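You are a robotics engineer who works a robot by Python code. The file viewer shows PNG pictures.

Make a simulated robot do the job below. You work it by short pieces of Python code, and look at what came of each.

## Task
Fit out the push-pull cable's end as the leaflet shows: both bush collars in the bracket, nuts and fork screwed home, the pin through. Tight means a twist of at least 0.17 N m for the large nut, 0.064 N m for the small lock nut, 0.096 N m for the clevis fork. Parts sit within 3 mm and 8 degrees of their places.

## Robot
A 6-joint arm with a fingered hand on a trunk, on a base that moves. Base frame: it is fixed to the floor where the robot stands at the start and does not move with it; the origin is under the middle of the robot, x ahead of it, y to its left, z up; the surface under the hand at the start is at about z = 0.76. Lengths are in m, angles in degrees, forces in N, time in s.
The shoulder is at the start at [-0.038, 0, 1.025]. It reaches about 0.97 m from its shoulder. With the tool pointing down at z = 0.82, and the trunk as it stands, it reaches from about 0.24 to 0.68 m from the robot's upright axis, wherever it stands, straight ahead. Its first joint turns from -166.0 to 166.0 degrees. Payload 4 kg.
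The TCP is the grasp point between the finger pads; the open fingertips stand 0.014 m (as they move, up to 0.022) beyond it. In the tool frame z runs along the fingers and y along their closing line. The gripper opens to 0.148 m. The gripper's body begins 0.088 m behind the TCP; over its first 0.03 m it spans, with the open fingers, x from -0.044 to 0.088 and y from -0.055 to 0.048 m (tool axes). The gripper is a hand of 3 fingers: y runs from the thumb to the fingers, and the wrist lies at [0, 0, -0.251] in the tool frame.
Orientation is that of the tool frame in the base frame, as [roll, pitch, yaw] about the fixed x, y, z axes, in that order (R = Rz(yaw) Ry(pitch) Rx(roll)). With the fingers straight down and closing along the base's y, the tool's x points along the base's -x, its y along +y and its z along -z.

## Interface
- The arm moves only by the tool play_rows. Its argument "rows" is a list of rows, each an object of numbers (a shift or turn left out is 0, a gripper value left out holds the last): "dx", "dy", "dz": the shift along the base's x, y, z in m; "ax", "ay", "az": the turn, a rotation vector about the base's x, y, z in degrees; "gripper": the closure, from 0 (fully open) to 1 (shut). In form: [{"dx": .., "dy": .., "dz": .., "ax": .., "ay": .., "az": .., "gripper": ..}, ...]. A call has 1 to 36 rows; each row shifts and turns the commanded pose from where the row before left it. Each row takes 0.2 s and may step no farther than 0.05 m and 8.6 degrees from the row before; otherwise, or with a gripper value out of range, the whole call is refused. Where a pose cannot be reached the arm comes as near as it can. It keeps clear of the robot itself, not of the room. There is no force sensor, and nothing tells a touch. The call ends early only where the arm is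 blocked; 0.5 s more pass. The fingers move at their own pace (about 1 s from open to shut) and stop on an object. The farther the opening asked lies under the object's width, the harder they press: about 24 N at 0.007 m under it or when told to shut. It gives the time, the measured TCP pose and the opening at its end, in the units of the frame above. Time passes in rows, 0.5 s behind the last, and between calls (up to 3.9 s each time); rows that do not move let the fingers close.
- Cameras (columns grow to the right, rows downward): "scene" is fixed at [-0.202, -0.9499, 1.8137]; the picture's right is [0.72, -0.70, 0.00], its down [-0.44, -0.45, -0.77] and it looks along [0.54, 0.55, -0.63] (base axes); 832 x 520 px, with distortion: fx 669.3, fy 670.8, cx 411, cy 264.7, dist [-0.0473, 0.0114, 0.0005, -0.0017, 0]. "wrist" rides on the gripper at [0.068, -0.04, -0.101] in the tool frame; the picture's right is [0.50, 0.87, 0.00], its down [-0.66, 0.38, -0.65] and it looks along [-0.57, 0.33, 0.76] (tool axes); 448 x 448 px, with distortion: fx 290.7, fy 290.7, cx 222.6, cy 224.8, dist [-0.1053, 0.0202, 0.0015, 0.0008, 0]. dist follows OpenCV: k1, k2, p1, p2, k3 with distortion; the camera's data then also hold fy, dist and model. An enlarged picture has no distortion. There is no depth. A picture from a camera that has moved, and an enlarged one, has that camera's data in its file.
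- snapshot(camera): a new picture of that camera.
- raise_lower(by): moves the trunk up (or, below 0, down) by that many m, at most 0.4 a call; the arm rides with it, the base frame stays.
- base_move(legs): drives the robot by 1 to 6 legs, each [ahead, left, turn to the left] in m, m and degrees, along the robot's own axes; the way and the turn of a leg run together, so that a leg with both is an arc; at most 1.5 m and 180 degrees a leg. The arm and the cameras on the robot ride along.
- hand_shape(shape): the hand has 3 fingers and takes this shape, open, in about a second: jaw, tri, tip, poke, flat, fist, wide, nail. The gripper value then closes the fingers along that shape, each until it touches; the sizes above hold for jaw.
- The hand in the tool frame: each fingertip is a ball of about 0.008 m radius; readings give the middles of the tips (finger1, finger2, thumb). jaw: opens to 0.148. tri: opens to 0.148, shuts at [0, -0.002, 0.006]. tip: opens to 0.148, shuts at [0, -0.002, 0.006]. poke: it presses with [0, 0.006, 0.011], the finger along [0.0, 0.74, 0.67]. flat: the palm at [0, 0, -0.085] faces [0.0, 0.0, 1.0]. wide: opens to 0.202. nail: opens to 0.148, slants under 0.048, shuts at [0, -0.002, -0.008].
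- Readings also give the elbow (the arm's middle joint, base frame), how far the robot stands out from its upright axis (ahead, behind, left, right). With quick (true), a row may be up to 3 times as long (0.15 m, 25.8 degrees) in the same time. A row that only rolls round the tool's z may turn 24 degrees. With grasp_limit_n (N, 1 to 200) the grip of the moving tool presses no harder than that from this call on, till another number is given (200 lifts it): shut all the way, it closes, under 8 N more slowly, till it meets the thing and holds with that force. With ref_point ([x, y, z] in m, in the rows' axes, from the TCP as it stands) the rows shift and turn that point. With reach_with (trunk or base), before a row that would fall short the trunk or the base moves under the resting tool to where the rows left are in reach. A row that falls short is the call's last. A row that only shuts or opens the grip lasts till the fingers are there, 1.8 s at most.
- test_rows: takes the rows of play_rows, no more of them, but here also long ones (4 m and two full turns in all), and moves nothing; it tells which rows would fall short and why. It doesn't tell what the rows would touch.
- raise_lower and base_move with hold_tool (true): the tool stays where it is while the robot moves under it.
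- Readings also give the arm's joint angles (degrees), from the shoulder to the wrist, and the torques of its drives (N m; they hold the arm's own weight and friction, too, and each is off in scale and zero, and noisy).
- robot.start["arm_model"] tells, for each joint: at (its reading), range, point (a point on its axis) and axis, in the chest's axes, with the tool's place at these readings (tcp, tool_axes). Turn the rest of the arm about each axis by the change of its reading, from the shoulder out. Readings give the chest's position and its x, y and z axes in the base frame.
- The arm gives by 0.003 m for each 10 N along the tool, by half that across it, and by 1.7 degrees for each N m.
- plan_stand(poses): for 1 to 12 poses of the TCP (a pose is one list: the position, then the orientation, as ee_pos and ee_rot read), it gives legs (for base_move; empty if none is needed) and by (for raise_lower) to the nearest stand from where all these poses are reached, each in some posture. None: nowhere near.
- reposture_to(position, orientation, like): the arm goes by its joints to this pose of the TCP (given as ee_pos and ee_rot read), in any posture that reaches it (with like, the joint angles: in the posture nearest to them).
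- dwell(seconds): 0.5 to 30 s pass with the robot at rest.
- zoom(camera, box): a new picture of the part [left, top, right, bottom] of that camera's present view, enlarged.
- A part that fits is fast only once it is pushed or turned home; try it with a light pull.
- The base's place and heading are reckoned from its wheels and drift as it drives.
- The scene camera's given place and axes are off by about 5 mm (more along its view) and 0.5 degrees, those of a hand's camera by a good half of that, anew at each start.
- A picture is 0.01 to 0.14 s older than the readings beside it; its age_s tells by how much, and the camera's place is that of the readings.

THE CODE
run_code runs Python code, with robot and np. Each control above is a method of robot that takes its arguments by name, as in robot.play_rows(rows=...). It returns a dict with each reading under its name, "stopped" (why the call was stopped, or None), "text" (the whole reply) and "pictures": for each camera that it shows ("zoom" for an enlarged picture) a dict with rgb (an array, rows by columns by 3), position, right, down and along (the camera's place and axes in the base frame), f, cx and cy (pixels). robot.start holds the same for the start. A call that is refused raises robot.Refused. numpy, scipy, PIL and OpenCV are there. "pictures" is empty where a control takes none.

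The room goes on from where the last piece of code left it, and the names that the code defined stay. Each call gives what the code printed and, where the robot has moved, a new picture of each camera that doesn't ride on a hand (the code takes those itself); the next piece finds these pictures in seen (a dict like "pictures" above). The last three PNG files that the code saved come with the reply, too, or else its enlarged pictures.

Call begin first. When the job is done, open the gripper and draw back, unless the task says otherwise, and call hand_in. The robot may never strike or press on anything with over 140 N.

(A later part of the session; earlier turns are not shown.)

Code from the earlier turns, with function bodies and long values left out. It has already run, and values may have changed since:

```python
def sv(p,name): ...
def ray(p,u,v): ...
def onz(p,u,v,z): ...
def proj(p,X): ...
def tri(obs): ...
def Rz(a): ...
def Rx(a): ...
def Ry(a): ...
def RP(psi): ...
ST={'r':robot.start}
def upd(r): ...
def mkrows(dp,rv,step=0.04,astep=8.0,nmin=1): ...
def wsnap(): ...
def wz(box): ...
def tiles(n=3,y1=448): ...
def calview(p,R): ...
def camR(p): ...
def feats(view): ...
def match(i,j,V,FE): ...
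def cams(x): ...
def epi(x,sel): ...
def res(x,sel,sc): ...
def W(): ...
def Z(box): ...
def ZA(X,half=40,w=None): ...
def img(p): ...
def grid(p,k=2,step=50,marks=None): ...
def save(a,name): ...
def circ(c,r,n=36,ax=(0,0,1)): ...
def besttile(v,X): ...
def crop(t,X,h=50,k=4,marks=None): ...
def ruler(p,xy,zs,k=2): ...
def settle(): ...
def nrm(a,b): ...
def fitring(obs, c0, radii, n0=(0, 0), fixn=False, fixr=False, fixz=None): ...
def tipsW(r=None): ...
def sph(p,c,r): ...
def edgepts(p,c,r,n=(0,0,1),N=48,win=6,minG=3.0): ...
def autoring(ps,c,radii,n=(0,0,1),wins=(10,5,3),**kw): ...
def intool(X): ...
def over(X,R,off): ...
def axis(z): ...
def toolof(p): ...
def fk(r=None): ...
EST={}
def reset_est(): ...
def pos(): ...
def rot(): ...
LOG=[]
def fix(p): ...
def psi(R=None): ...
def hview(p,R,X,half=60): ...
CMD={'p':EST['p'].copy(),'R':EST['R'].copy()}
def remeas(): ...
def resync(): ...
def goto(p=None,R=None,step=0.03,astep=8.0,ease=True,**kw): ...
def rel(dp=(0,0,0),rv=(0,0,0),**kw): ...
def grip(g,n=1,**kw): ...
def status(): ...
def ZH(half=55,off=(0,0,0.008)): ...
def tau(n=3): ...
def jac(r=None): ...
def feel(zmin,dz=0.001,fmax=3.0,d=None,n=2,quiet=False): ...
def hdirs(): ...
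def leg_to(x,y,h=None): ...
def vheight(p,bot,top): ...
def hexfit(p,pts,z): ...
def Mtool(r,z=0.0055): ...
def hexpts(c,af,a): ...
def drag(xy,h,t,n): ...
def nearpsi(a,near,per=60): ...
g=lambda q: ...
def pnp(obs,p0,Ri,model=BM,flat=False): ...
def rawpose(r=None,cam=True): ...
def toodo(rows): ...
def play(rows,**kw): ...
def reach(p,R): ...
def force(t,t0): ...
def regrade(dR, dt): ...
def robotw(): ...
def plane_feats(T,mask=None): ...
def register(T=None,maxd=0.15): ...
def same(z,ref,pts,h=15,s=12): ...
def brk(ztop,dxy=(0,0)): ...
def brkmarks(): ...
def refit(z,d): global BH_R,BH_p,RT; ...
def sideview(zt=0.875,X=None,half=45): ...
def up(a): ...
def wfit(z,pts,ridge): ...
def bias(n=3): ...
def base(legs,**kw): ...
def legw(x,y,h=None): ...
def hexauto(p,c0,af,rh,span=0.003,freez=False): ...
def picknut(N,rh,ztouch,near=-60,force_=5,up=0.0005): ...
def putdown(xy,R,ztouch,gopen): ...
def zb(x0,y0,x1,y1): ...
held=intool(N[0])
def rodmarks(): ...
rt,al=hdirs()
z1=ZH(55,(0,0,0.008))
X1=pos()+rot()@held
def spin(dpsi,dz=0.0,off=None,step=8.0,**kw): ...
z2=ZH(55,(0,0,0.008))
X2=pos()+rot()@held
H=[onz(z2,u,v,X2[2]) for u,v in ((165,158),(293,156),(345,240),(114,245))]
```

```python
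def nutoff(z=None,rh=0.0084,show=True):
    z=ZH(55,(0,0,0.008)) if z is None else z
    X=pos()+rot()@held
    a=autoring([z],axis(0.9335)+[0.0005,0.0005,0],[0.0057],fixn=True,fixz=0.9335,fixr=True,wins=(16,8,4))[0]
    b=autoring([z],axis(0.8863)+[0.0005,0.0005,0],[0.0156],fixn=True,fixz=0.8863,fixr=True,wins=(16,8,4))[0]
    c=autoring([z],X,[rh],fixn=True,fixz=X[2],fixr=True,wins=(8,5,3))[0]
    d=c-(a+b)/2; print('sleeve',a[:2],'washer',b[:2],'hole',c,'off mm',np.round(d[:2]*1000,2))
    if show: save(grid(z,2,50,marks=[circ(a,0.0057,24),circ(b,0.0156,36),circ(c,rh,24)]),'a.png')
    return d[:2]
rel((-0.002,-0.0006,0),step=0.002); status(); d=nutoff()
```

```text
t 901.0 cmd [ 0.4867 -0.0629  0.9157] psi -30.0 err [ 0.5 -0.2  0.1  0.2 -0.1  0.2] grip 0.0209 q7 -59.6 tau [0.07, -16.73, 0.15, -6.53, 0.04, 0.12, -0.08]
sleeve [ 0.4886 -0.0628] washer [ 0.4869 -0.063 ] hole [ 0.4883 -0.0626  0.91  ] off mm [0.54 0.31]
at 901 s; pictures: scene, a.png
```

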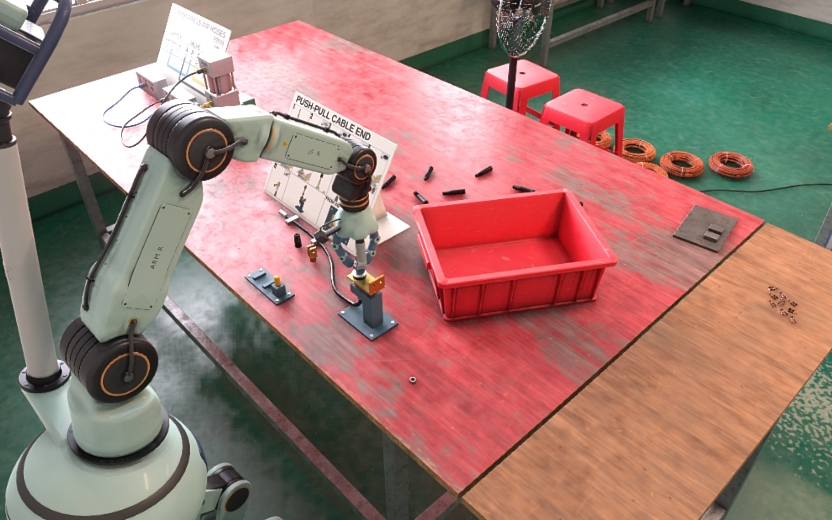

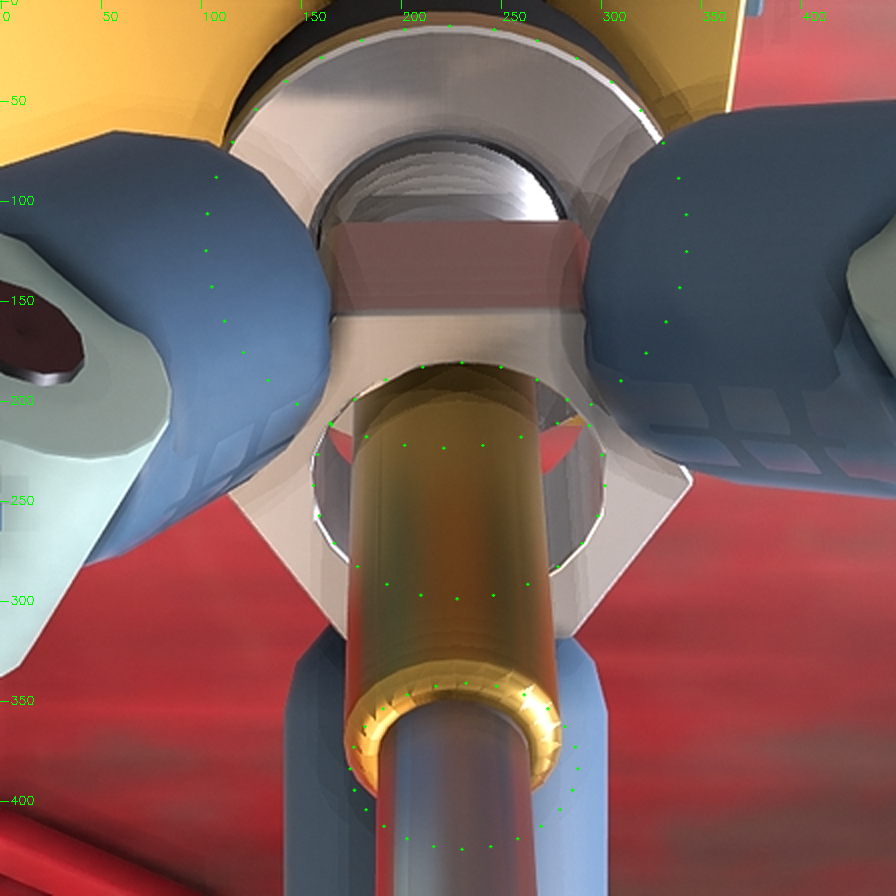

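```python
rel((-0.0007,-0.0006,0),step=0.002)
spin(90); status()
def nutoff(z=None,rh=0.0084,show=True):
    z=ZH(55,(0,0,0.008)) if z is None else z
    X=pos()+rot()@held
    b=autoring([z],axis(0.8863)+[0.0005,0.0005,0],[0.0156],fixn=True,fixz=0.8863,fixr=True,wins=(16,8,4))[0]
    c=autoring([z],X,[rh],fixn=True,fixz=X[2],fixr=True,wins=(8,5,3))[0]
    d=c-b; print('washer',b[:2],'hole',c,'off mm',np.round(d[:2]*1000,2))
    if show: save(grid(z,2,50,marks=[circ(b,0.0156,36),circ(c,rh,24)]),'a.png')
    return d[:2]
d=nutoff()
```

```text
t 904.3 cmd [ 0.4874 -0.0645  0.9157] psi 60.0 err [-1.5 -0.5 -0.3  0.  -0.1  0. ] grip 0.0211 q7 -149.6 tau [-0.24, -16.61, 0.03, -6.56, -0.01, 0.15, -0.01]
washer [ 0.4876 -0.0631] hole [ 0.4857 -0.0639  0.9097] off mm [-1.93 -0.77]
at 904 s; pictures: scene, a.png
```

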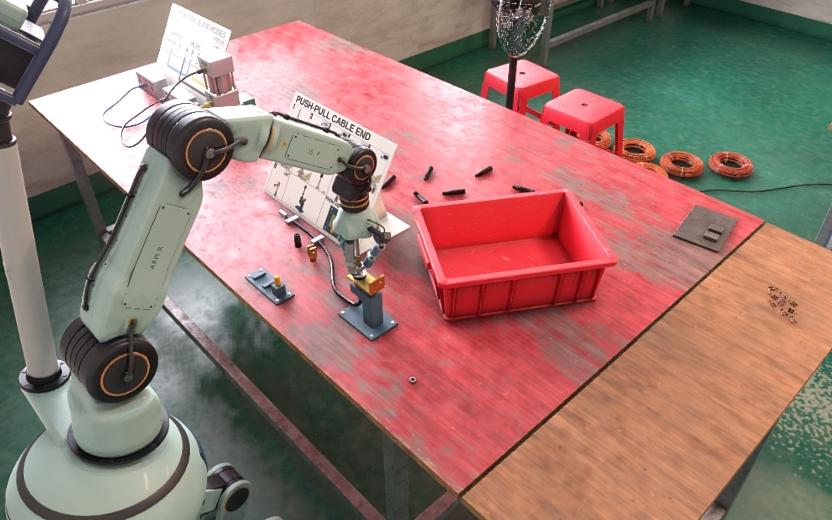

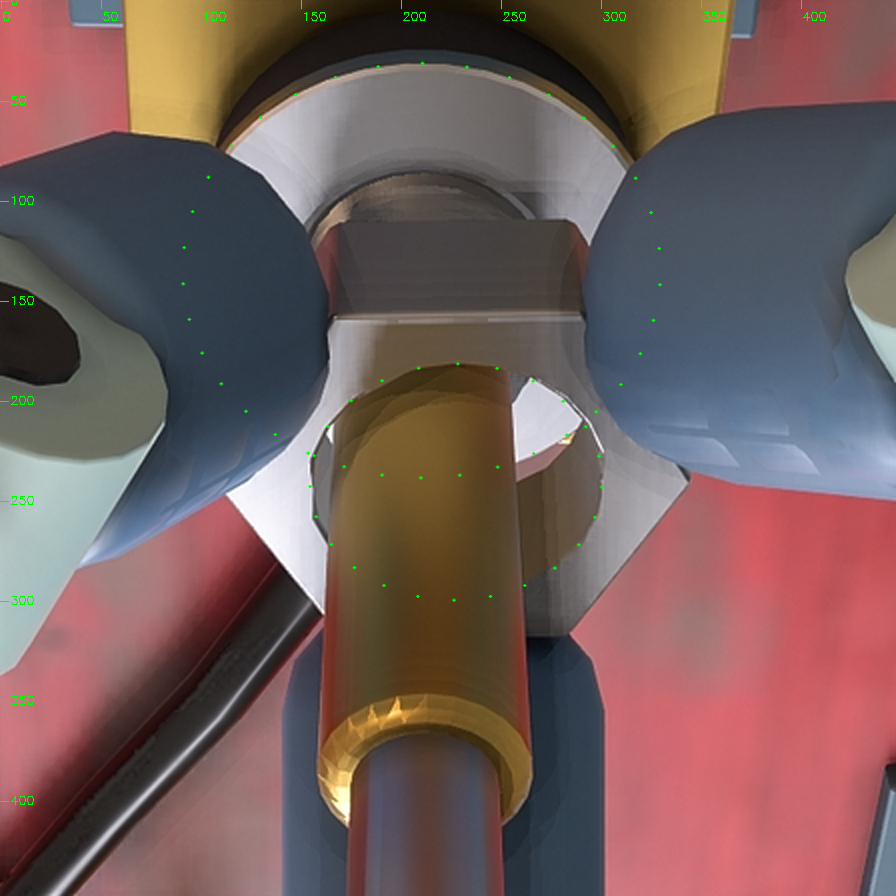

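```python
rel((0.0019,0.0008,0),step=0.002); status(); d=nutoff(show=False)
if np.linalg.norm(d)>0.0006:
    rel((-d[0]*0.8,-d[1]*0.8,0),step=0.002); status(); d=nutoff(show=False)
rel((0,0,-0.003),step=0.002); status(); d=nutoff()
```

```text
t 905.1 cmd [ 0.4893 -0.0637  0.9157] psi 60.0 err [-1.5 -1.8  0.7 -0.  -0.   0.1] grip 0.0211 q7 -149.6 tau [0.18, -17.59, -0.14, -6.51, 0.08, -0.01, -0.02]
washer [ 0.4877 -0.0633] hole [ 0.4875 -0.0643  0.9106] off mm [-0.21 -1.  ]
t 905.6 cmd [ 0.4895 -0.0629  0.9157] psi 60.0 err [-0.7 -1.5  0.2 -0.  -0.   0. ] grip 0.0209 q7 -149.5 tau [0.13, -17.01, 0.01, -6.57, 0.08, -0.01, -0.05]
washer [ 0.4882 -0.0632] hole [ 0.4887 -0.0635  0.9101] off mm [ 0.55 -0.32]
t 906.3 cmd [ 0.4895 -0.0629  0.9127] psi 60.0 err [-1.  -2.   1.3 -0.  -0.   0. ] grip 0.0209 q7 -149.5 tau [-0.03, -17.2, -0.37, -6.3, 0.08, 0.04, -0.01]
washer [ 0.4875 -0.0632] hole [ 0.4884 -0.064   0.9082] off mm [ 0.87 -0.75]
at 906 s; pictures: scene, a.png
```

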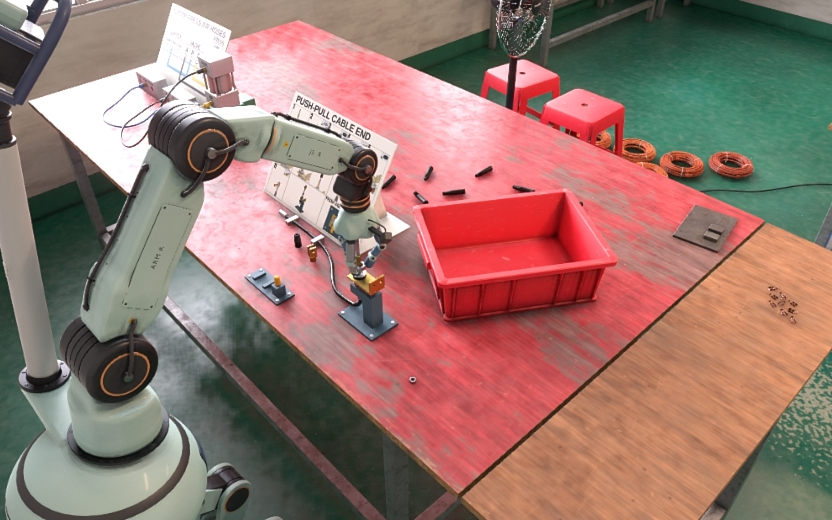

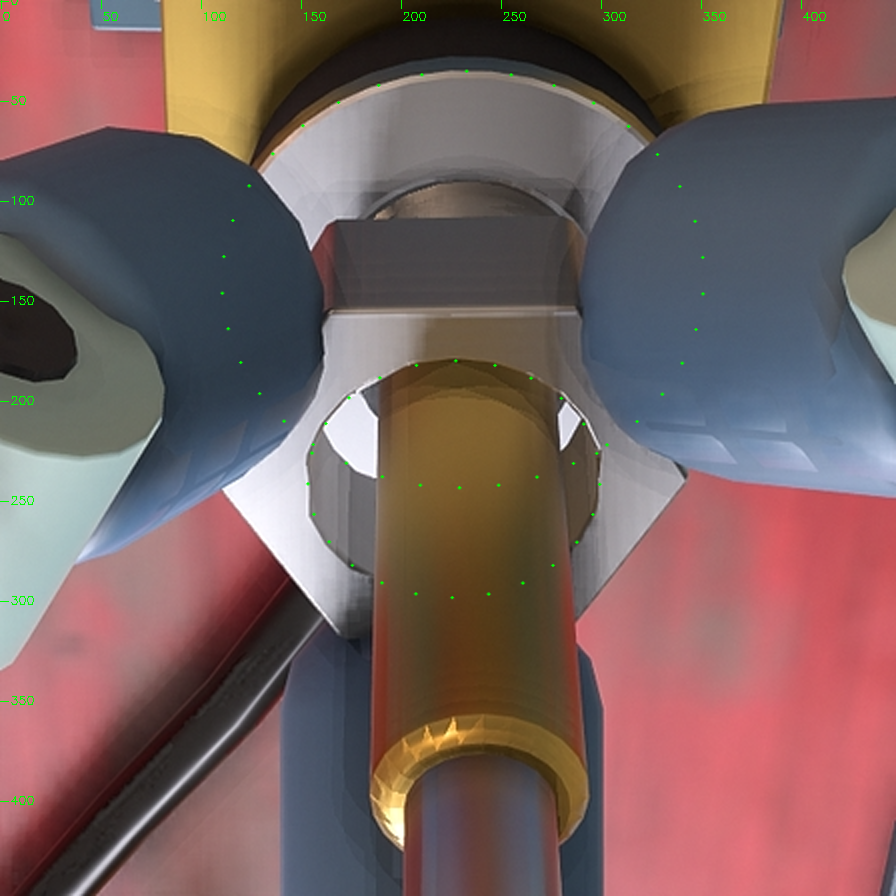

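```python
rel((-0.0007,0.0006,0),step=0.002); status(); d=nutoff(show=False)
ok=feel(0.9040,dz=0.0007,fmax=2.2); print(ok,pos(),ST['r']['fingertips']); d=nutoff()
```

```text
t 906.8 cmd [ 0.4888 -0.0623  0.9127] psi 60.0 err [-0.3 -2.2  1.1 -0.1 -0.1  0. ] grip 0.0209 q7 -149.4 tau [0.12, -17.63, 0.1, -6.38, 0.09, 0.05, -0.08]
washer [ 0.4883 -0.0637] hole [ 0.4884 -0.0636  0.9081] off mm [0.12 0.08]
  z 0.9120 err [-1.1 -2.2  0.7] F [-0.1  0.2  0.2] grip 0.0209
  z 0.9113 err [-0.7 -0.6  1.1] F [-0.1  0.1 -0. ] grip 0.0209
  z 0.9106 err [-0.8 -1.6 -0. ] F [-0.4 -0.4  0.6] grip 0.0209
  z 0.9099 err [-0.6 -1.8  0.5] F [-2.6 -1.   0.5] grip 0.0212
  z 0.9092 err [-0.6 -1.4  1.2] F [-2.7 -1.4  0.8] grip 0.0212
  z 0.9085 err [-0.3 -1.1  0.9] F [-2.5 -1.7  1.1] grip 0.0212
  z 0.9078 err [-1.3 -1.4  0.2] F [-2.6 -1.9  1.9] grip 0.0212
  z 0.9071 err [-1.2 -1.4  0.8] F [-2.  -1.8  2.6] grip 0.0213
True [ 0.4876 -0.0636  0.9079] [[0.0162, 0.0102, 0.0057], [-0.0168, 0.0091, 0.0048], [0.0002, -0.0169, 0.0061]]
washer [ 0.4874 -0.0636] hole [ 0.4874 -0.0629  0.9021] off mm [-0.    0.68]
at 915 s; pictures: scene, a.png
```

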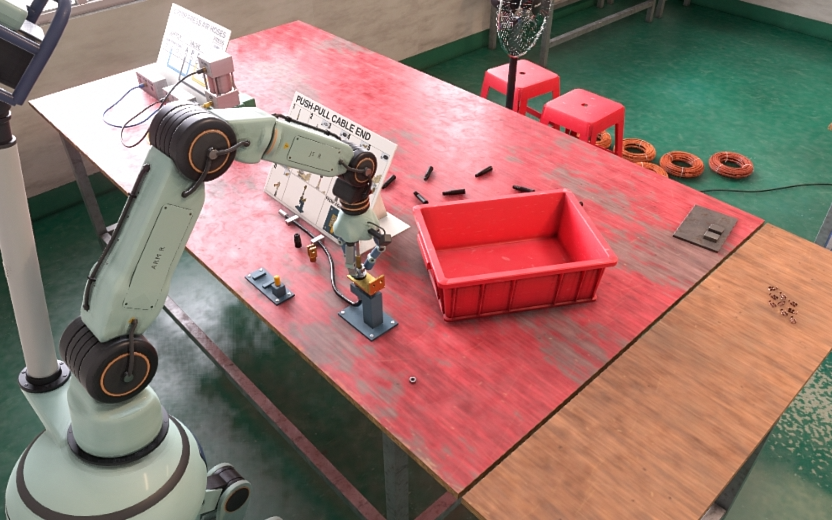

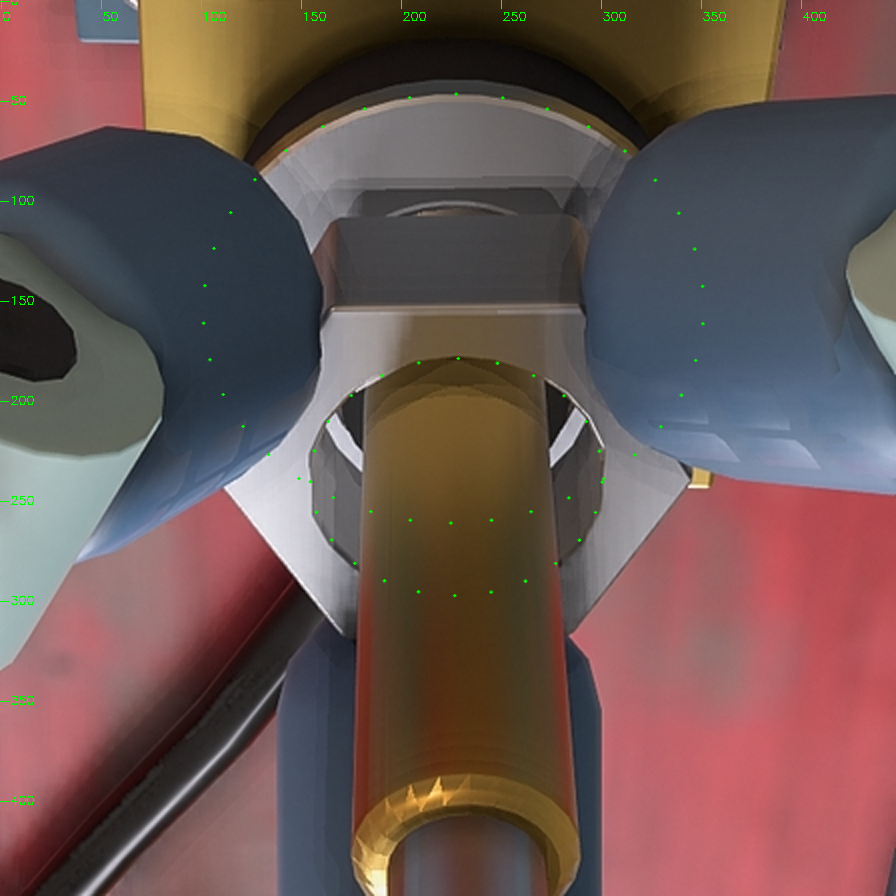

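```python
T0=np.array([0.08,-17.2,0.0,-6.35,0.07,0.03,-0.04])
print(np.round(force(tau(4),T0),1),ST['r']['joint torques'])
held=np.array([-0.0002,0.0004,0.0058])
def screw(dpsi,pitch,chunk=40,t0=None,kxy=0.00012,fz=None,kz=0.00015,tmax=0.2,n=2,step=8.0,off=None,quiet=False):
    t0=T0 if t0 is None else t0
    done=0
    while done<abs(dpsi)-1e-6:
        a=min(chunk,abs(dpsi)-done); spin(-a,-pitch*a/360,step=step,off=off); done+=a
        t=tau(n); F=force(t,t0)
        if not quiet: print('psi %.0f'%psi(CMD['R']),'cmd',np.round(CMD['p'],4),'err',np.round(EST['inn'],1),'F',np.round(F,1),'t7 %.3f'%t[6],'g',ST['r']['grip_width'])
        if abs(t[6]-t0[6])>tmax: return True
        d=np.r_[np.clip(F[:2]*kxy,-0.0004,0.0004),0 if fz is None else np.clip((F[2]-fz)*kz,-0.0004,0.0004)]
        if np.linalg.norm(d)>0.00012: rel(d,step=0.002)
    return False
screw(160,0.0015)
d=nutoff()
```

```text
[-2.  -2.1  2.1] [-0.88, -16.15, -0.2, -6.28, 0.52, -0.47, -0.03]
psi 20 cmd [ 0.4885 -0.0623  0.907 ] err [-1.3 -1.2  1.  -0.2  0.  -0.1] F [-2.3 -2.4  1.8] t7 -0.025 g 0.0217
psi -20 cmd [ 0.4879 -0.0625  0.9068] err [-1.7 -0.9  0.7 -0.  -0.2  0. ] F [-0.3  2.2  2.8] t7 -0.050 g 0.0208
psi -60 cmd [ 0.4878 -0.0619  0.9066] err [-0.7 -0.8  1.1 -0.2 -0.1 -0.2] F [ 0.1  0.4 -0.2] t7 -0.045 g 0.0209
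psi -100 cmd [ 0.4879 -0.0616  0.9065] err [-1.4 -1.2  1.1  0.  -0.2 -0. ] F [-2.   2.4  2. ] t7 -0.055 g 0.0209
washer [ 0.4865 -0.0628] hole [ 0.4861 -0.0636  0.9019] off mm [-0.42 -0.75]
at 924 s; pictures: scene, a.png
```

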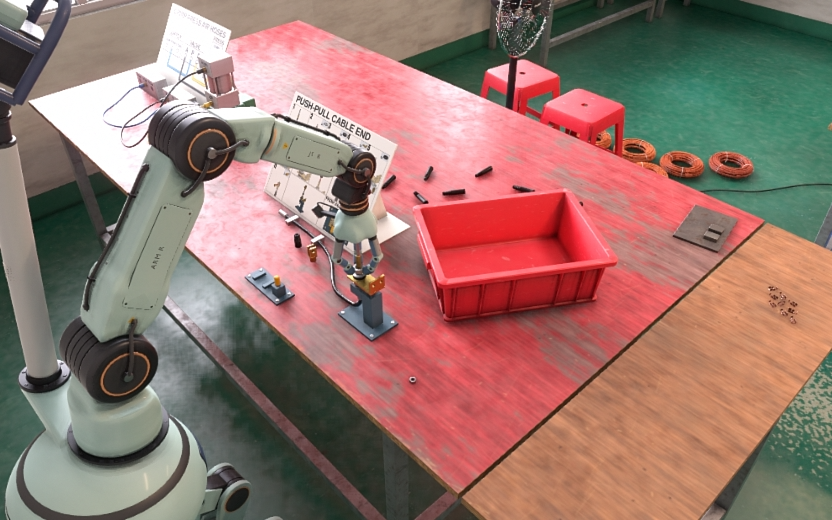

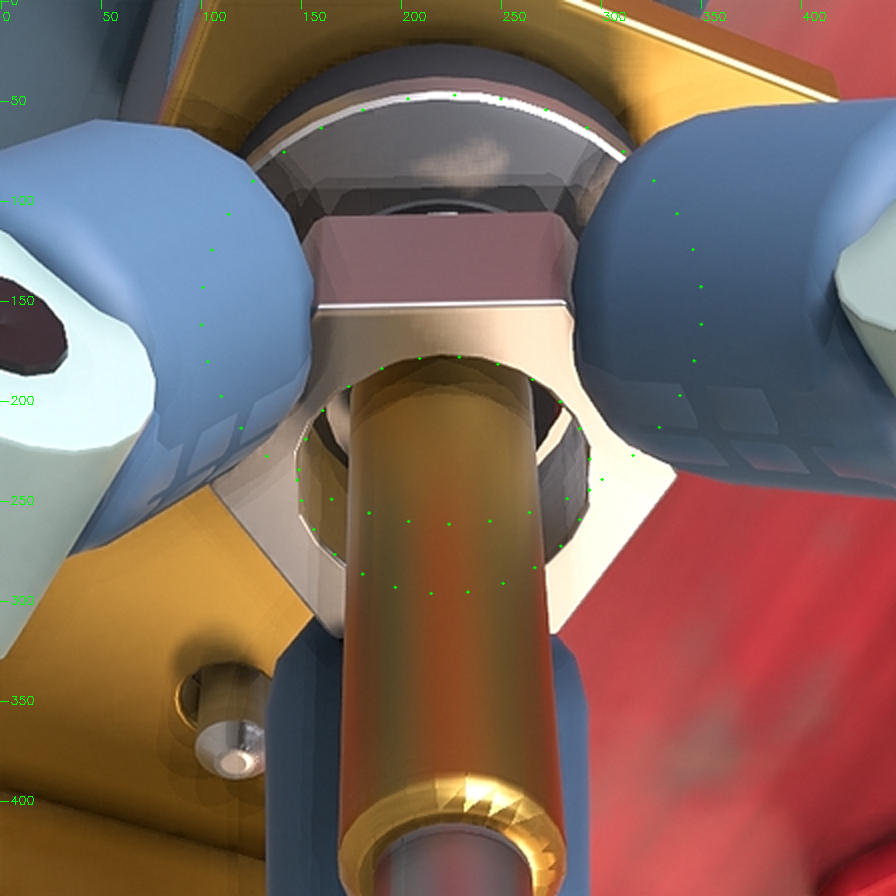

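```python
screw(140,0.0015,chunk=35)
za=ZH(55,(0,0,0.008)); status()
for i in range(4):
    rel((0,0,0.0007),step=0.002); print(np.round(CMD['p'][2],4),np.round(EST['inn'][:3],1),np.round(force(tau(3),T0),1),ST['r']['fingertips'])
zb=ZH(55,(0,0,0.008))
rel((0,0,-0.002),step=0.002); print(np.round(force(tau(3),T0),1))
save(np.hstack([img(za),img(zb)]),'a.png')
```

```text
psi -135 cmd [ 0.4878 -0.0612  0.9063] err [-1.7 -1.6  1.  -0.1 -0.2  0.2] F [ 2.   2.  -0.1] t7 -0.040 g 0.0206
psi -170 cmd [ 0.4884 -0.0609  0.9062] err [-0.5 -1.4  0.9 -0.1  0.1 -0. ] F [ 0.1  0.2 -0.3] t7 -0.040 g 0.0225
psi 155 cmd [ 0.4886 -0.0611  0.906 ] err [-0.7 -1.6  1.7 -0.   0.2 -0.1] F [ 1.9 -1.9 -2.4] t7 -0.035 g 0.0213
psi 120 cmd [ 0.4889 -0.0616  0.9059] err [-1.1 -1.9  1.8  0.   0.2  0.1] F [-0.2 -0.4 -0.1] t7 -0.060 g 0.0213
t 931.8 cmd [ 0.4889 -0.0616  0.9059] psi 120.0 err [-1.1 -1.9  1.8  0.   0.2  0.1] grip 0.0213 q7 150.5 tau [-0.09, -17.33, -0.2, -6.6, 0.13, -0.01, -0.08]
0.9066 [-0.7 -1.7  1.5] [-1.8 -2.  -2.1] [[0.0164, 0.0089, 0.0062], [-0.0157, 0.0087, 0.0054], [-0.0002, -0.0176, 0.0048]]
0.9073 [-0.9 -1.7  0.9] [-1.3 -0.8 -2.6] [[0.0165, 0.0089, 0.0044], [-0.0157, 0.0087, 0.0054], [-0.0001, -0.0173, 0.0054]]
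0.908 [-0.5 -2.2  0.3] [-1.  -0.4 -4.3] [[0.0165, 0.0089, 0.0044], [-0.0169, 0.0086, 0.0064], [-0.0001, -0.0173, 0.0054]]
0.9087 [-0.6 -1.4 -0.2] [-1.3 -1.5 -1.4] [[0.015, 0.0079, 0.005], [-0.0158, 0.0083, 0.0052], [-0.0001, -0.0158, 0.0053]]
[-1.3 -0.9  5.6]
at 938 s; pictures: scene, a.png
```

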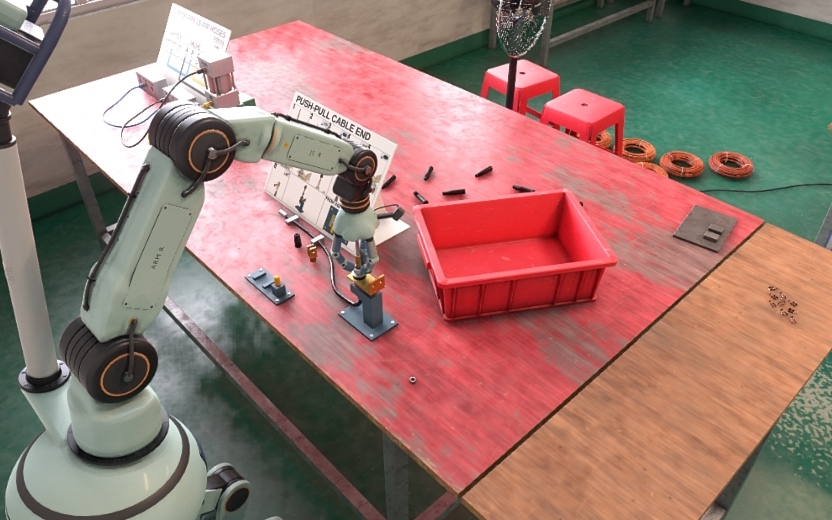

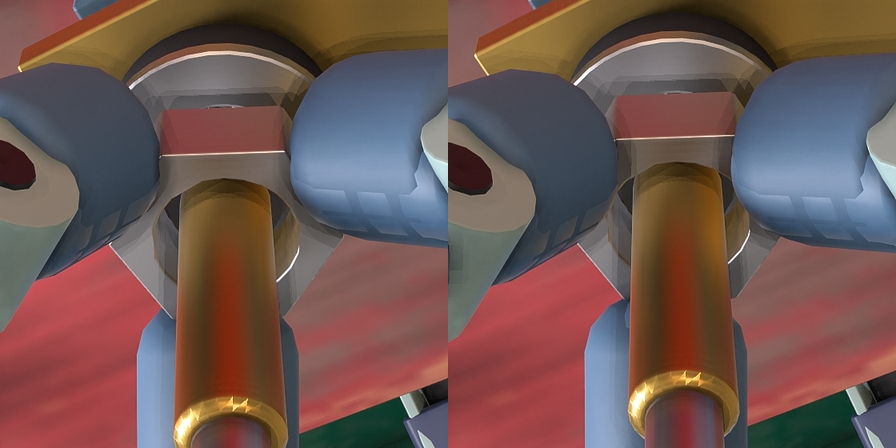

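```python
def rewind(dpsi,step=20.0):
    n=int(np.ceil(abs(dpsi)/step)); rows=[dict(az=float(dpsi/n)) for i in range(n)]
    l=rows.pop(); rows+=[dict(az=l['az']*f) for f in (0.55,0.3,0.15)]
    return play(rows+[dict(dx=0.0)])
rel((0,0,0.0012),step=0.002)
grip(0.76,2); print(ST['r']['grip_width'])
rewind(300); status()
goto((0.4885,-0.0622,0.9035),step=0.002); status()
z=ZH(55,(0,0,0.008))
T0=tau(6); print(np.round(T0,2))
b=autoring([z],axis(0.8863)+[0.0005,0.0005,0],[0.0156],fixn=True,fixz=0.8863,fixr=True,wins=(16,8,4))[0]
print(b,pos())
for zz in (0.900,0.901,0.902,0.903):
    N=hexauto(z,np.r_[b[:2],zz],0.0233,0.0084,span=0.0015); print(zz,N[0]-np.r_[b[:2],0],N[2])
save(grid(z,2,50,marks=[circ(b,0.0156,36),hexpts(np.r_[b[:2],0.9015],0.0233,N[2])]),'a.png')
```

```text
0.0355
t 943.4 cmd [ 0.4889 -0.0616  0.9079] psi 60.0 err [-0.9  0.1  2.8  0.1  0.2  0.3] grip 0.0353 q7 -149.5 tau [0.04, -17.76, -0.02, -5.93, 0.03, 0.0, -0.13]
t 944.2 cmd [ 0.4885 -0.0622  0.9035] psi 60.0 err [-0.4 -0.5  2.4  0.2  0.2  0.1] grip 0.0353 q7 -149.5 tau [-0.01, -17.04, 0.24, -6.02, 0.04, -0.01, 0.02]
[  0.23 -17.33   0.13  -6.32   0.06   0.02  -0.03]
[ 0.4876 -0.0632  0.8863] [ 0.4881 -0.0627  0.9059]
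0.9 [0.0002 0.0012 0.9   ] 3.817116704279883
0.901 [0.0001 0.0006 0.901 ] 2.381387696449298
0.902 [ 0.0001 -0.0001  0.902 ] 2.2908753019776267
0.903 [ 0.0001 -0.0008  0.903 ] 2.623501523029468
at 946 s; pictures: scene, a.png
```

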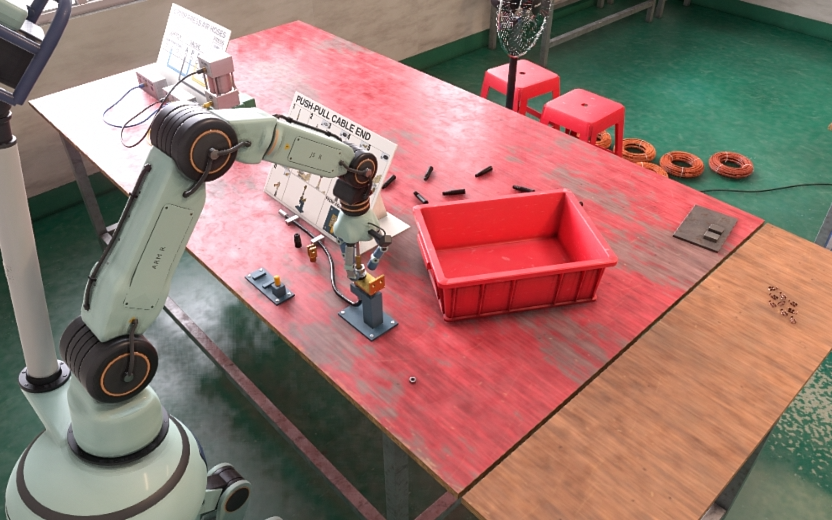

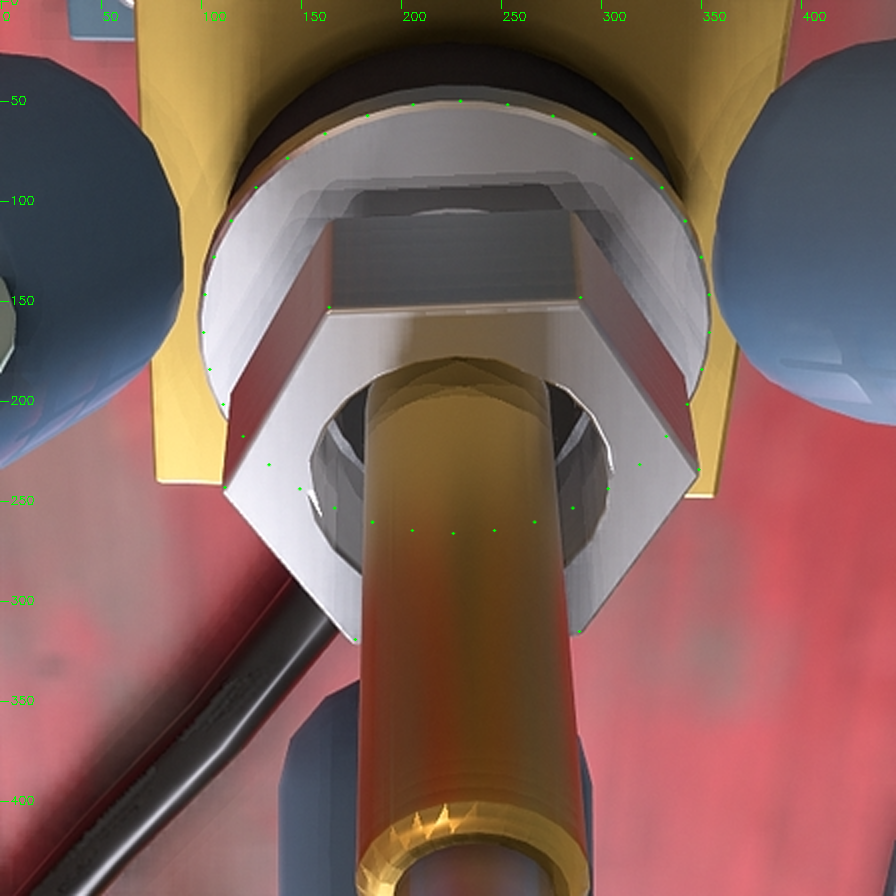

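```python
def nutz(z0,show=True):
    z=ZH(55,(0,0,0.008))
    b=autoring([z],axis(0.8863)+[0.0005,0.0005,0],[0.0156],fixn=True,fixz=0.8863,fixr=True,wins=(16,8,4))[0]
    N=hexauto(z,np.r_[b[:2],z0],0.0233,0.0084,span=0.0015)
    o=np.array(z['position']); d=N[0]-o; s=((b[:2]-o[:2])@d[:2])/(d[:2]@d[:2]); zt=o[2]+s*d[2]
    print('washer',b[:2],'nut top %.4f'%zt,'ang %.1f'%N[2],'tcp',pos())
    if show: save(grid(z,2,50,marks=[circ(b,0.0156,36),hexpts(np.r_[b[:2],zt],0.0233,N[2])]),'a.png')
    return b,zt,N[2]
goto(CMD['p']+[-0.0004,0,-0.002],RP(62),step=0.002); T0=tau(5)
r=grip(1.0,3,grasp_limit_n=6); print(r['grip_width'],r['fingertips'],np.round(force(tau(3),T0),1))
screw(300,0.0015,chunk=60,fz=0.5)
grip(0.76,2); rewind(300); b,zt,an=nutz(0.9005)
```

```text
0.0193 [[0.0155, 0.0088, 0.0058], [-0.0146, 0.0096, 0.0062], [-0.0002, -0.0174, 0.0063]] [-0.1 -0.8 -0.9]
psi 2 cmd [ 0.4877 -0.0622  0.9012] err [-0.9 -0.6  2.2  0.3 -0.2  0.1] F [-0.   3.  -2.5] t7 -0.030 g 0.0192
psi -58 cmd [ 0.4874 -0.0615  0.9006] err [-0.3 -0.4  1.8 -0.  -0.4  0.3] F [ 2.7 -0.8 -0.1] t7 -0.045 g 0.0192
psi -118 cmd [ 0.4879 -0.0612  0.9003] err [-0.3 -1.2  2.8 -0.2 -0.  -0.1] F [ 1.4 -1.6 -2.8] t7 -0.020 g 0.0198
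psi -178 cmd [ 0.4885 -0.0614  0.8996] err [-0.4 -2.   3.5 -0.1  0.  -0.2] F [-3.3 -2.9 -1.7] t7 -0.060 g 0.0193
psi 122 cmd [ 0.4884 -0.0621  0.899 ] err [-0.6 -2.   2.8  0.1  0.  -0.1] F [-1.8  1.5  1. ] t7 -0.030 g 0.0197
washer [ 0.4878 -0.064 ] nut top 0.9015 ang 4.2 tcp [ 0.4882 -0.064   0.9015]
at 971 s; pictures: scene, a.png
```

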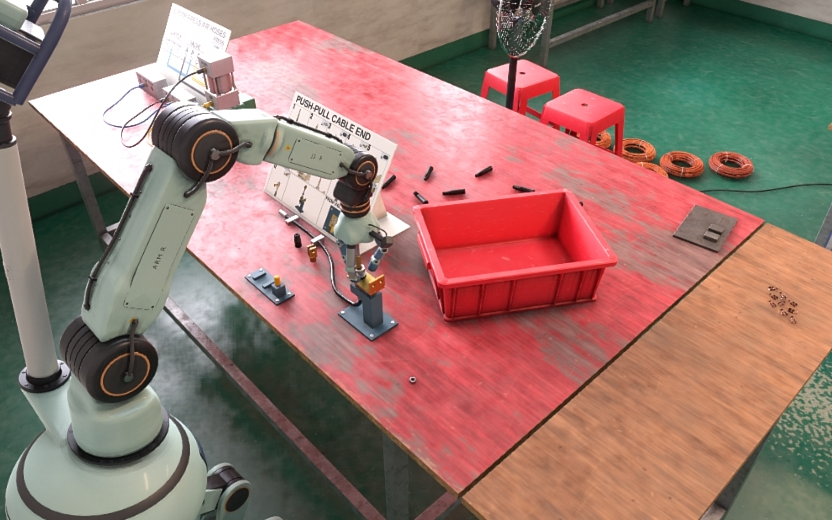

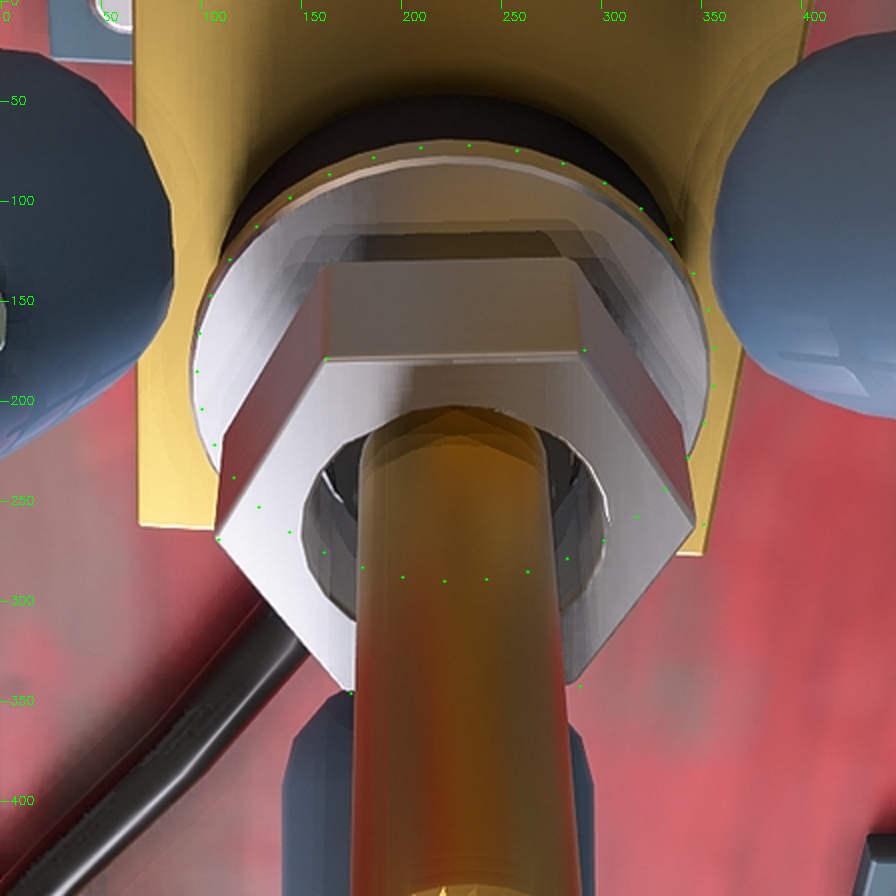

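```python
def stroke(ztcp,xy,ps0,dpsi,pitch,gopen,lim,chunk=30,tmax=0.13,quiet=False):
    global T0
    goto(np.r_[xy,ztcp]-bias(2),RP(ps0),step=0.002); T0=tau(5); T0[6]=-0.04
    r=grip(1.0,3,grasp_limit_n=lim); print('tcp',pos(),r['grip_width'],r['fingertips'],np.round(force(tau(2),T0),1))
    return screw(dpsi,pitch,chunk=chunk,fz=0.3,tmax=tmax,quiet=quiet)
hit=stroke(0.9018,(0.4876,-0.0633),61,300,0.0015,0.76,6,chunk=60)
print(hit)
if not hit:
    grip(0.76,2); rewind(300); b,zt,an=nutz(0.8995)
```

```text
tcp [ 0.4871 -0.0635  0.9017] 0.0195 [[0.0153, 0.0093, 0.0069], [-0.0158, 0.0094, 0.0062], [0.0002, -0.0185, 0.0062]] [-0.7 -0.1 -1. ]
psi 1 cmd [ 0.4873 -0.0613  0.8991] err [-1.1 -0.6  2.7 -0.  -0.  -0. ] F [ 1.8 -1.8 -4.4] t7 -0.030 g 0.0203
psi -59 cmd [ 0.4872 -0.0612  0.8984] err [-0.5 -1.6  2.9 -0.1  0.1 -0.3] F [ 2.8 -0.  -3.3] t7 -0.035 g 0.0199
psi -119 cmd [ 0.4877 -0.0608  0.8978] err [-1.  -2.5  3.2 -0.2  0.1  0. ] F [ 1.4 -2.3 -1.3] t7 -0.060 g 0.0196
psi -179 cmd [ 0.4884 -0.061   0.8973] err [ 0.4 -1.4  4.  -0.1  0.2 -0. ] F [ 0.7 -1.4 -2.7] t7 -0.045 g 0.0197
psi 121 cmd [ 0.4887 -0.0616  0.8966] err [-0.5 -0.9  4.3  0.2  0.1  0.3] F [ 0.1 -0.7 -2.3] t7 -0.055 g 0.0196
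False
washer [ 0.4873 -0.0641] nut top 0.9004 ang 6.5 tcp [ 0.4873 -0.0628  0.9014]
at 995 s; pictures: scene, a.png
```

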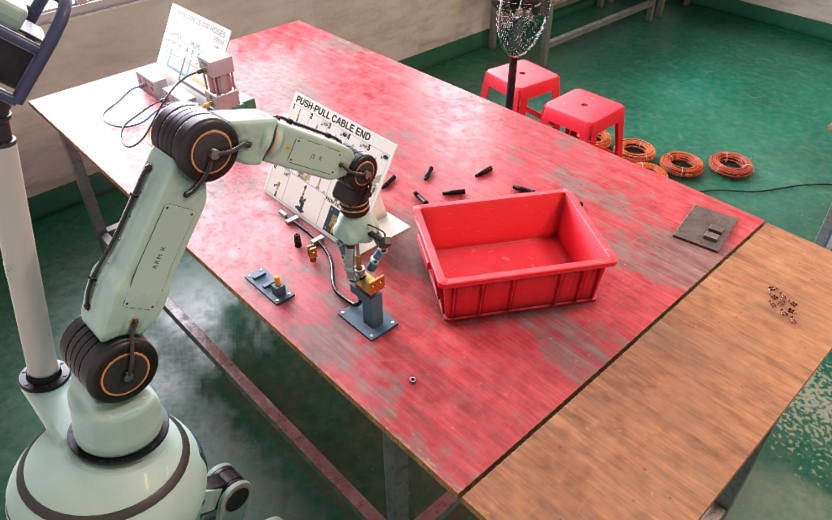

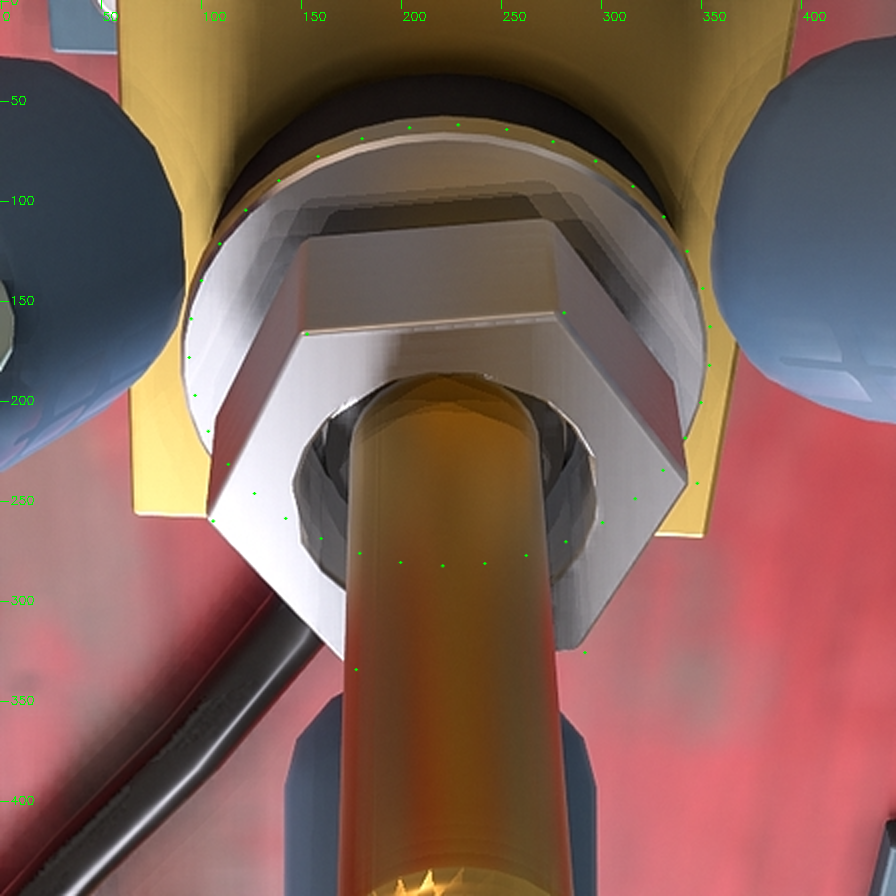

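```python
status(); t1=tau(6); print(np.round(t1,2), np.round(force(t1,np.array([0.23,-17.33,0.13,-6.32,0.06,0.02,-0.03])),1))
print(ST['r']['text'])
p0=pos()
rel((0,0,0.004),step=0.002); status(); t2=tau(6); print(np.round(t2,2),pos()-p0)
print(np.round([l[2] for l in LOG[-80:]],1))
```

```text
t 994.7 cmd [ 0.4887 -0.0616  0.8962] psi 61.0 err [-1.4 -1.1  5.1  0.1  0.2  0.1] grip 0.0355 q7 -150.3 tau [0.21, -17.21, 0.04, -6.65, 0.04, 0.08, -0.01]
[  0.28 -17.3   -0.04  -6.26   0.06   0.04  -0.03] [0.1 0.  0.1]
time: 996.1
ee_pos: [0.5634, -0.0692, 0.9006]
ee_rot: [179.8, -0.1, -122.5]
grip_width: 0.0355
shape: jaw
fingertips: [[0.0236, 0.0129, 0.0069], [-0.0224, 0.0131, 0.006], [-0.0001, -0.0247, 0.0055]]
joint angles: [-0.7, 20.9, 0.0, 94.3, -0.1, 54.2, -150.2]
joint torques: [0.36, -17.12, -0.04, -6.15, 0.07, 0.07, -0.06]
elbow: [0.2633, -0.0571, 1.3227]
joints allow a turn about the tool's z of: [320.0, -20.0]
trunk travel left (down, up): [-0.175, 0.142]
robot x, y, heading: [0.0708, -0.045, -3.7]
stands out: [0.556, 0.313, 0.354, 0.26]
chest position: [0.0028, -0.0415, 1.0308]
chest axes: [[0.9805, -0.0595, -0.1874], [0.0606, 0.9982, 0.0], [0.1871, -0.0114, 0.9823]]
t 997.1 cmd [ 0.4887 -0.0616  0.9002] psi 61.0 err [-0.1 -0.4  3.8  0.1  0.2 -0.1] grip 0.0355 q7 -150.2 tau [0.7, -17.62, -0.1, -6.39, 0.12, -0.03, -0.07]
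[  0.26 -17.24  -0.04  -6.4    0.06   0.01  -0.05] [0.0013 0.0007 0.0027]
[ 0.5  1.9  1.1  0.2  0.5 -0.2  1.2  0.4  0.1 -0.4 -0.6  0.2  0.7  0.2  0.1 -0.2 -0.3  0.7  0.2  1.3  1.1  0.7  1.1 -0.   0.5  1.2  0.9  0.2  0.8  1.   1.5
  0.7  0.8  1.1  1.1  1.3  1.   0.8  0.9  1.7  1.8  1.8  1.5  0.9  0.3 -0.2  4.9  3.9  1.8  2.8  2.4  1.6  1.5  2.2  2.5  1.8  1.9  2.8  2.6  3.5  3.3  2.8
  3.1  2.6  2.4  2.6  2.4  2.7  3.1  2.9  3.3  3.2  3.9  4.   4.4  4.3  5.   4.8  5.1  3.8]
at 999 s; pictures: scene
```

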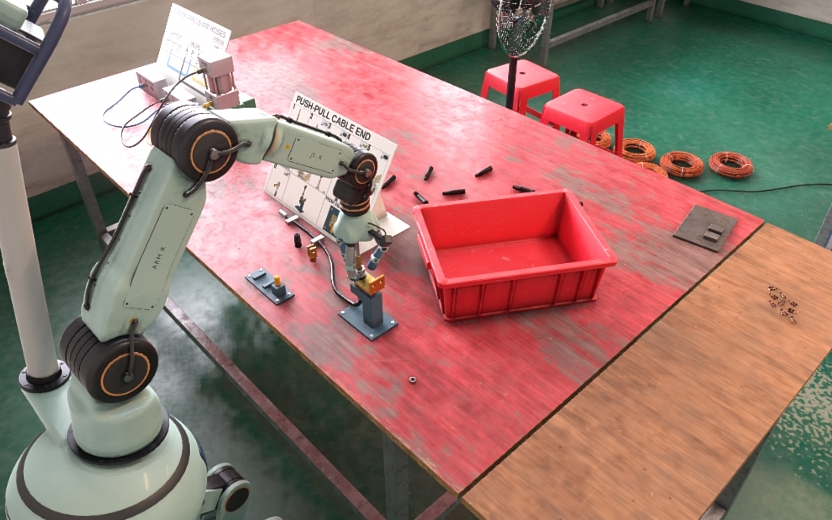

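```python
hit=stroke(0.9015,(0.4876,-0.0633),66,300,0.0015,0.76,6,chunk=60)
print(hit)
if not hit:
    grip(0.76,2); rewind(300); b,zt,an=nutz(0.8985)
```

```text
tcp [ 0.4872 -0.0631  0.9009] 0.0213 [[0.014, 0.0089, 0.0055], [-0.0155, 0.0095, 0.0061], [-0.0002, -0.0179, 0.0054]] [-0.6  0.6 -1.2]
psi 6 cmd [ 0.4879 -0.0626  0.8968] err [-0.5 -0.9  3.4  0.1 -0.2 -0. ] F [ 0.2  0.8 -0. ] t7 -0.080 g 0.0218
psi -54 cmd [ 0.4876 -0.0623  0.8965] err [-0.9 -1.2  4.  -0.1 -0.2 -0.2] F [ 0.   3.2 -1.6] t7 -0.020 g 0.021
psi -114 cmd [ 0.4878 -0.0615  0.896 ] err [-0.3 -1.1  5.  -0.2 -0.2 -0.1] F [-0.3 -0.5  0. ] t7 -0.050 g 0.0208
psi -174 cmd [ 0.4883 -0.0614  0.8957] err [-0.7 -1.5  4.8 -0.1 -0.   0.2] F [-0.5 -0.4 -0.7] t7 -0.030 g 0.02
psi 126 cmd [ 0.4885 -0.0618  0.8953] err [-1.8 -1.6  4.8 -0.1  0.2 -0.1] F [-0.4  0.   0.6] t7 -0.025 g 0.0208
False
washer [ 0.4868 -0.0633] nut top 0.8979 ang 9.5 tcp [ 0.4865 -0.0628  0.9013]
at 1021 s; pictures: scene, a.png
```

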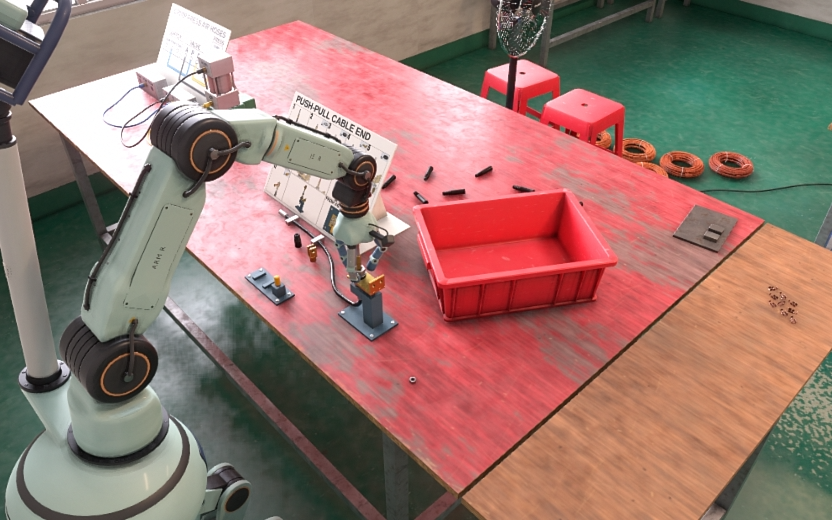

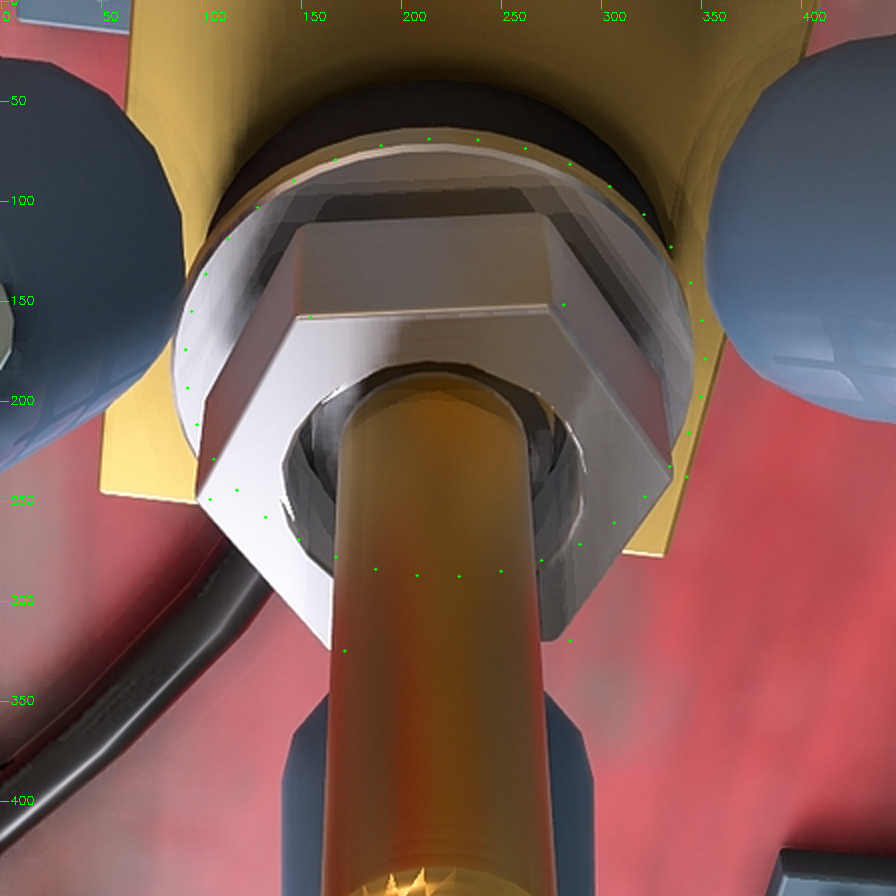

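```python
hit=stroke(0.9012,(0.4876,-0.0633),68.5,300,0.0015,0.76,8,chunk=30,tmax=0.11)
print(hit)
if not hit:
    grip(0.76,2); rewind(300); b,zt,an=nutz(0.897)
else:
    print(np.round(tau(8),3)); z=ZH(55,(0,0,0.008))
```

```text
tcp [ 0.4877 -0.0629  0.9008] 0.0193 [[0.0164, 0.0089, 0.0061], [-0.0153, 0.0089, 0.006], [-0.0001, -0.0165, 0.0059]] [-0.3  0.1 -1.7]
psi 38 cmd [ 0.4893 -0.0621  0.8957] err [-1.6 -1.   5.3  0.   0.  -0. ] F [-0.4 -0.5  0.1] t7 -0.080 g 0.0188
psi 9 cmd [ 0.489  -0.0621  0.8956] err [-1.9 -0.8  5.1  0.  -0.1  0. ] F [-0.2 -0.3  0.1] t7 -0.030 g 0.0188
psi -21 cmd [ 0.4888 -0.062   0.8954] err [-1.5 -0.9  5.9 -0.1  0.   0.1] F [-1.9 -2.5 -0.9] t7 -0.030 g 0.0188
psi -51 cmd [ 0.4885 -0.0621  0.8951] err [-1.7 -0.9  5.6 -0.2  0.1  0.1] F [ 0.3 -0.6 -2.6] t7 -0.055 g 0.0191
psi -81 cmd [ 0.4886 -0.0619  0.8946] err [-1.5 -1.3  6.5 -0.  -0.  -0.1] F [-2.6 -2.1 -2.5] t7 -0.030 g 0.0191
psi -111 cmd [ 0.4884 -0.062   0.8941] err [-1.6 -1.3  6.9 -0.1  0.1 -0. ] F [-0.9 -0.3 -2.9] t7 -0.050 g 0.019
psi -141 cmd [ 0.4885 -0.0619  0.8935] err [-1.6 -1.4  7.2 -0.2 -0.2  0.1] F [-0.7  0.5  0.4] t7 -0.050 g 0.0192
psi -171 cmd [ 0.4887 -0.0619  0.8934] err [-1.5 -1.4  7.1 -0.1  0.1  0.1] F [0.5 0.2 0.1] t7 0.000 g 0.0192
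psi 159 cmd [ 0.4889 -0.062   0.8933] err [-1.  -0.8  7.4 -0.3  0.3  0.1] F [-0.6  0.5  2.3] t7 0.030 g 0.0191
psi 129 cmd [ 0.4889 -0.0622  0.8935] err [-0.9 -1.1  7.3  0.1  0.3 -0. ] F [-0.4 -0.2  0.6] t7 -0.005 g 0.0191
False
washer [ 0.4871 -0.0635] nut top 0.8965 ang 10.6 tcp [ 0.4878 -0.0622  0.9003]
at 1048 s; pictures: scene, a.png
```

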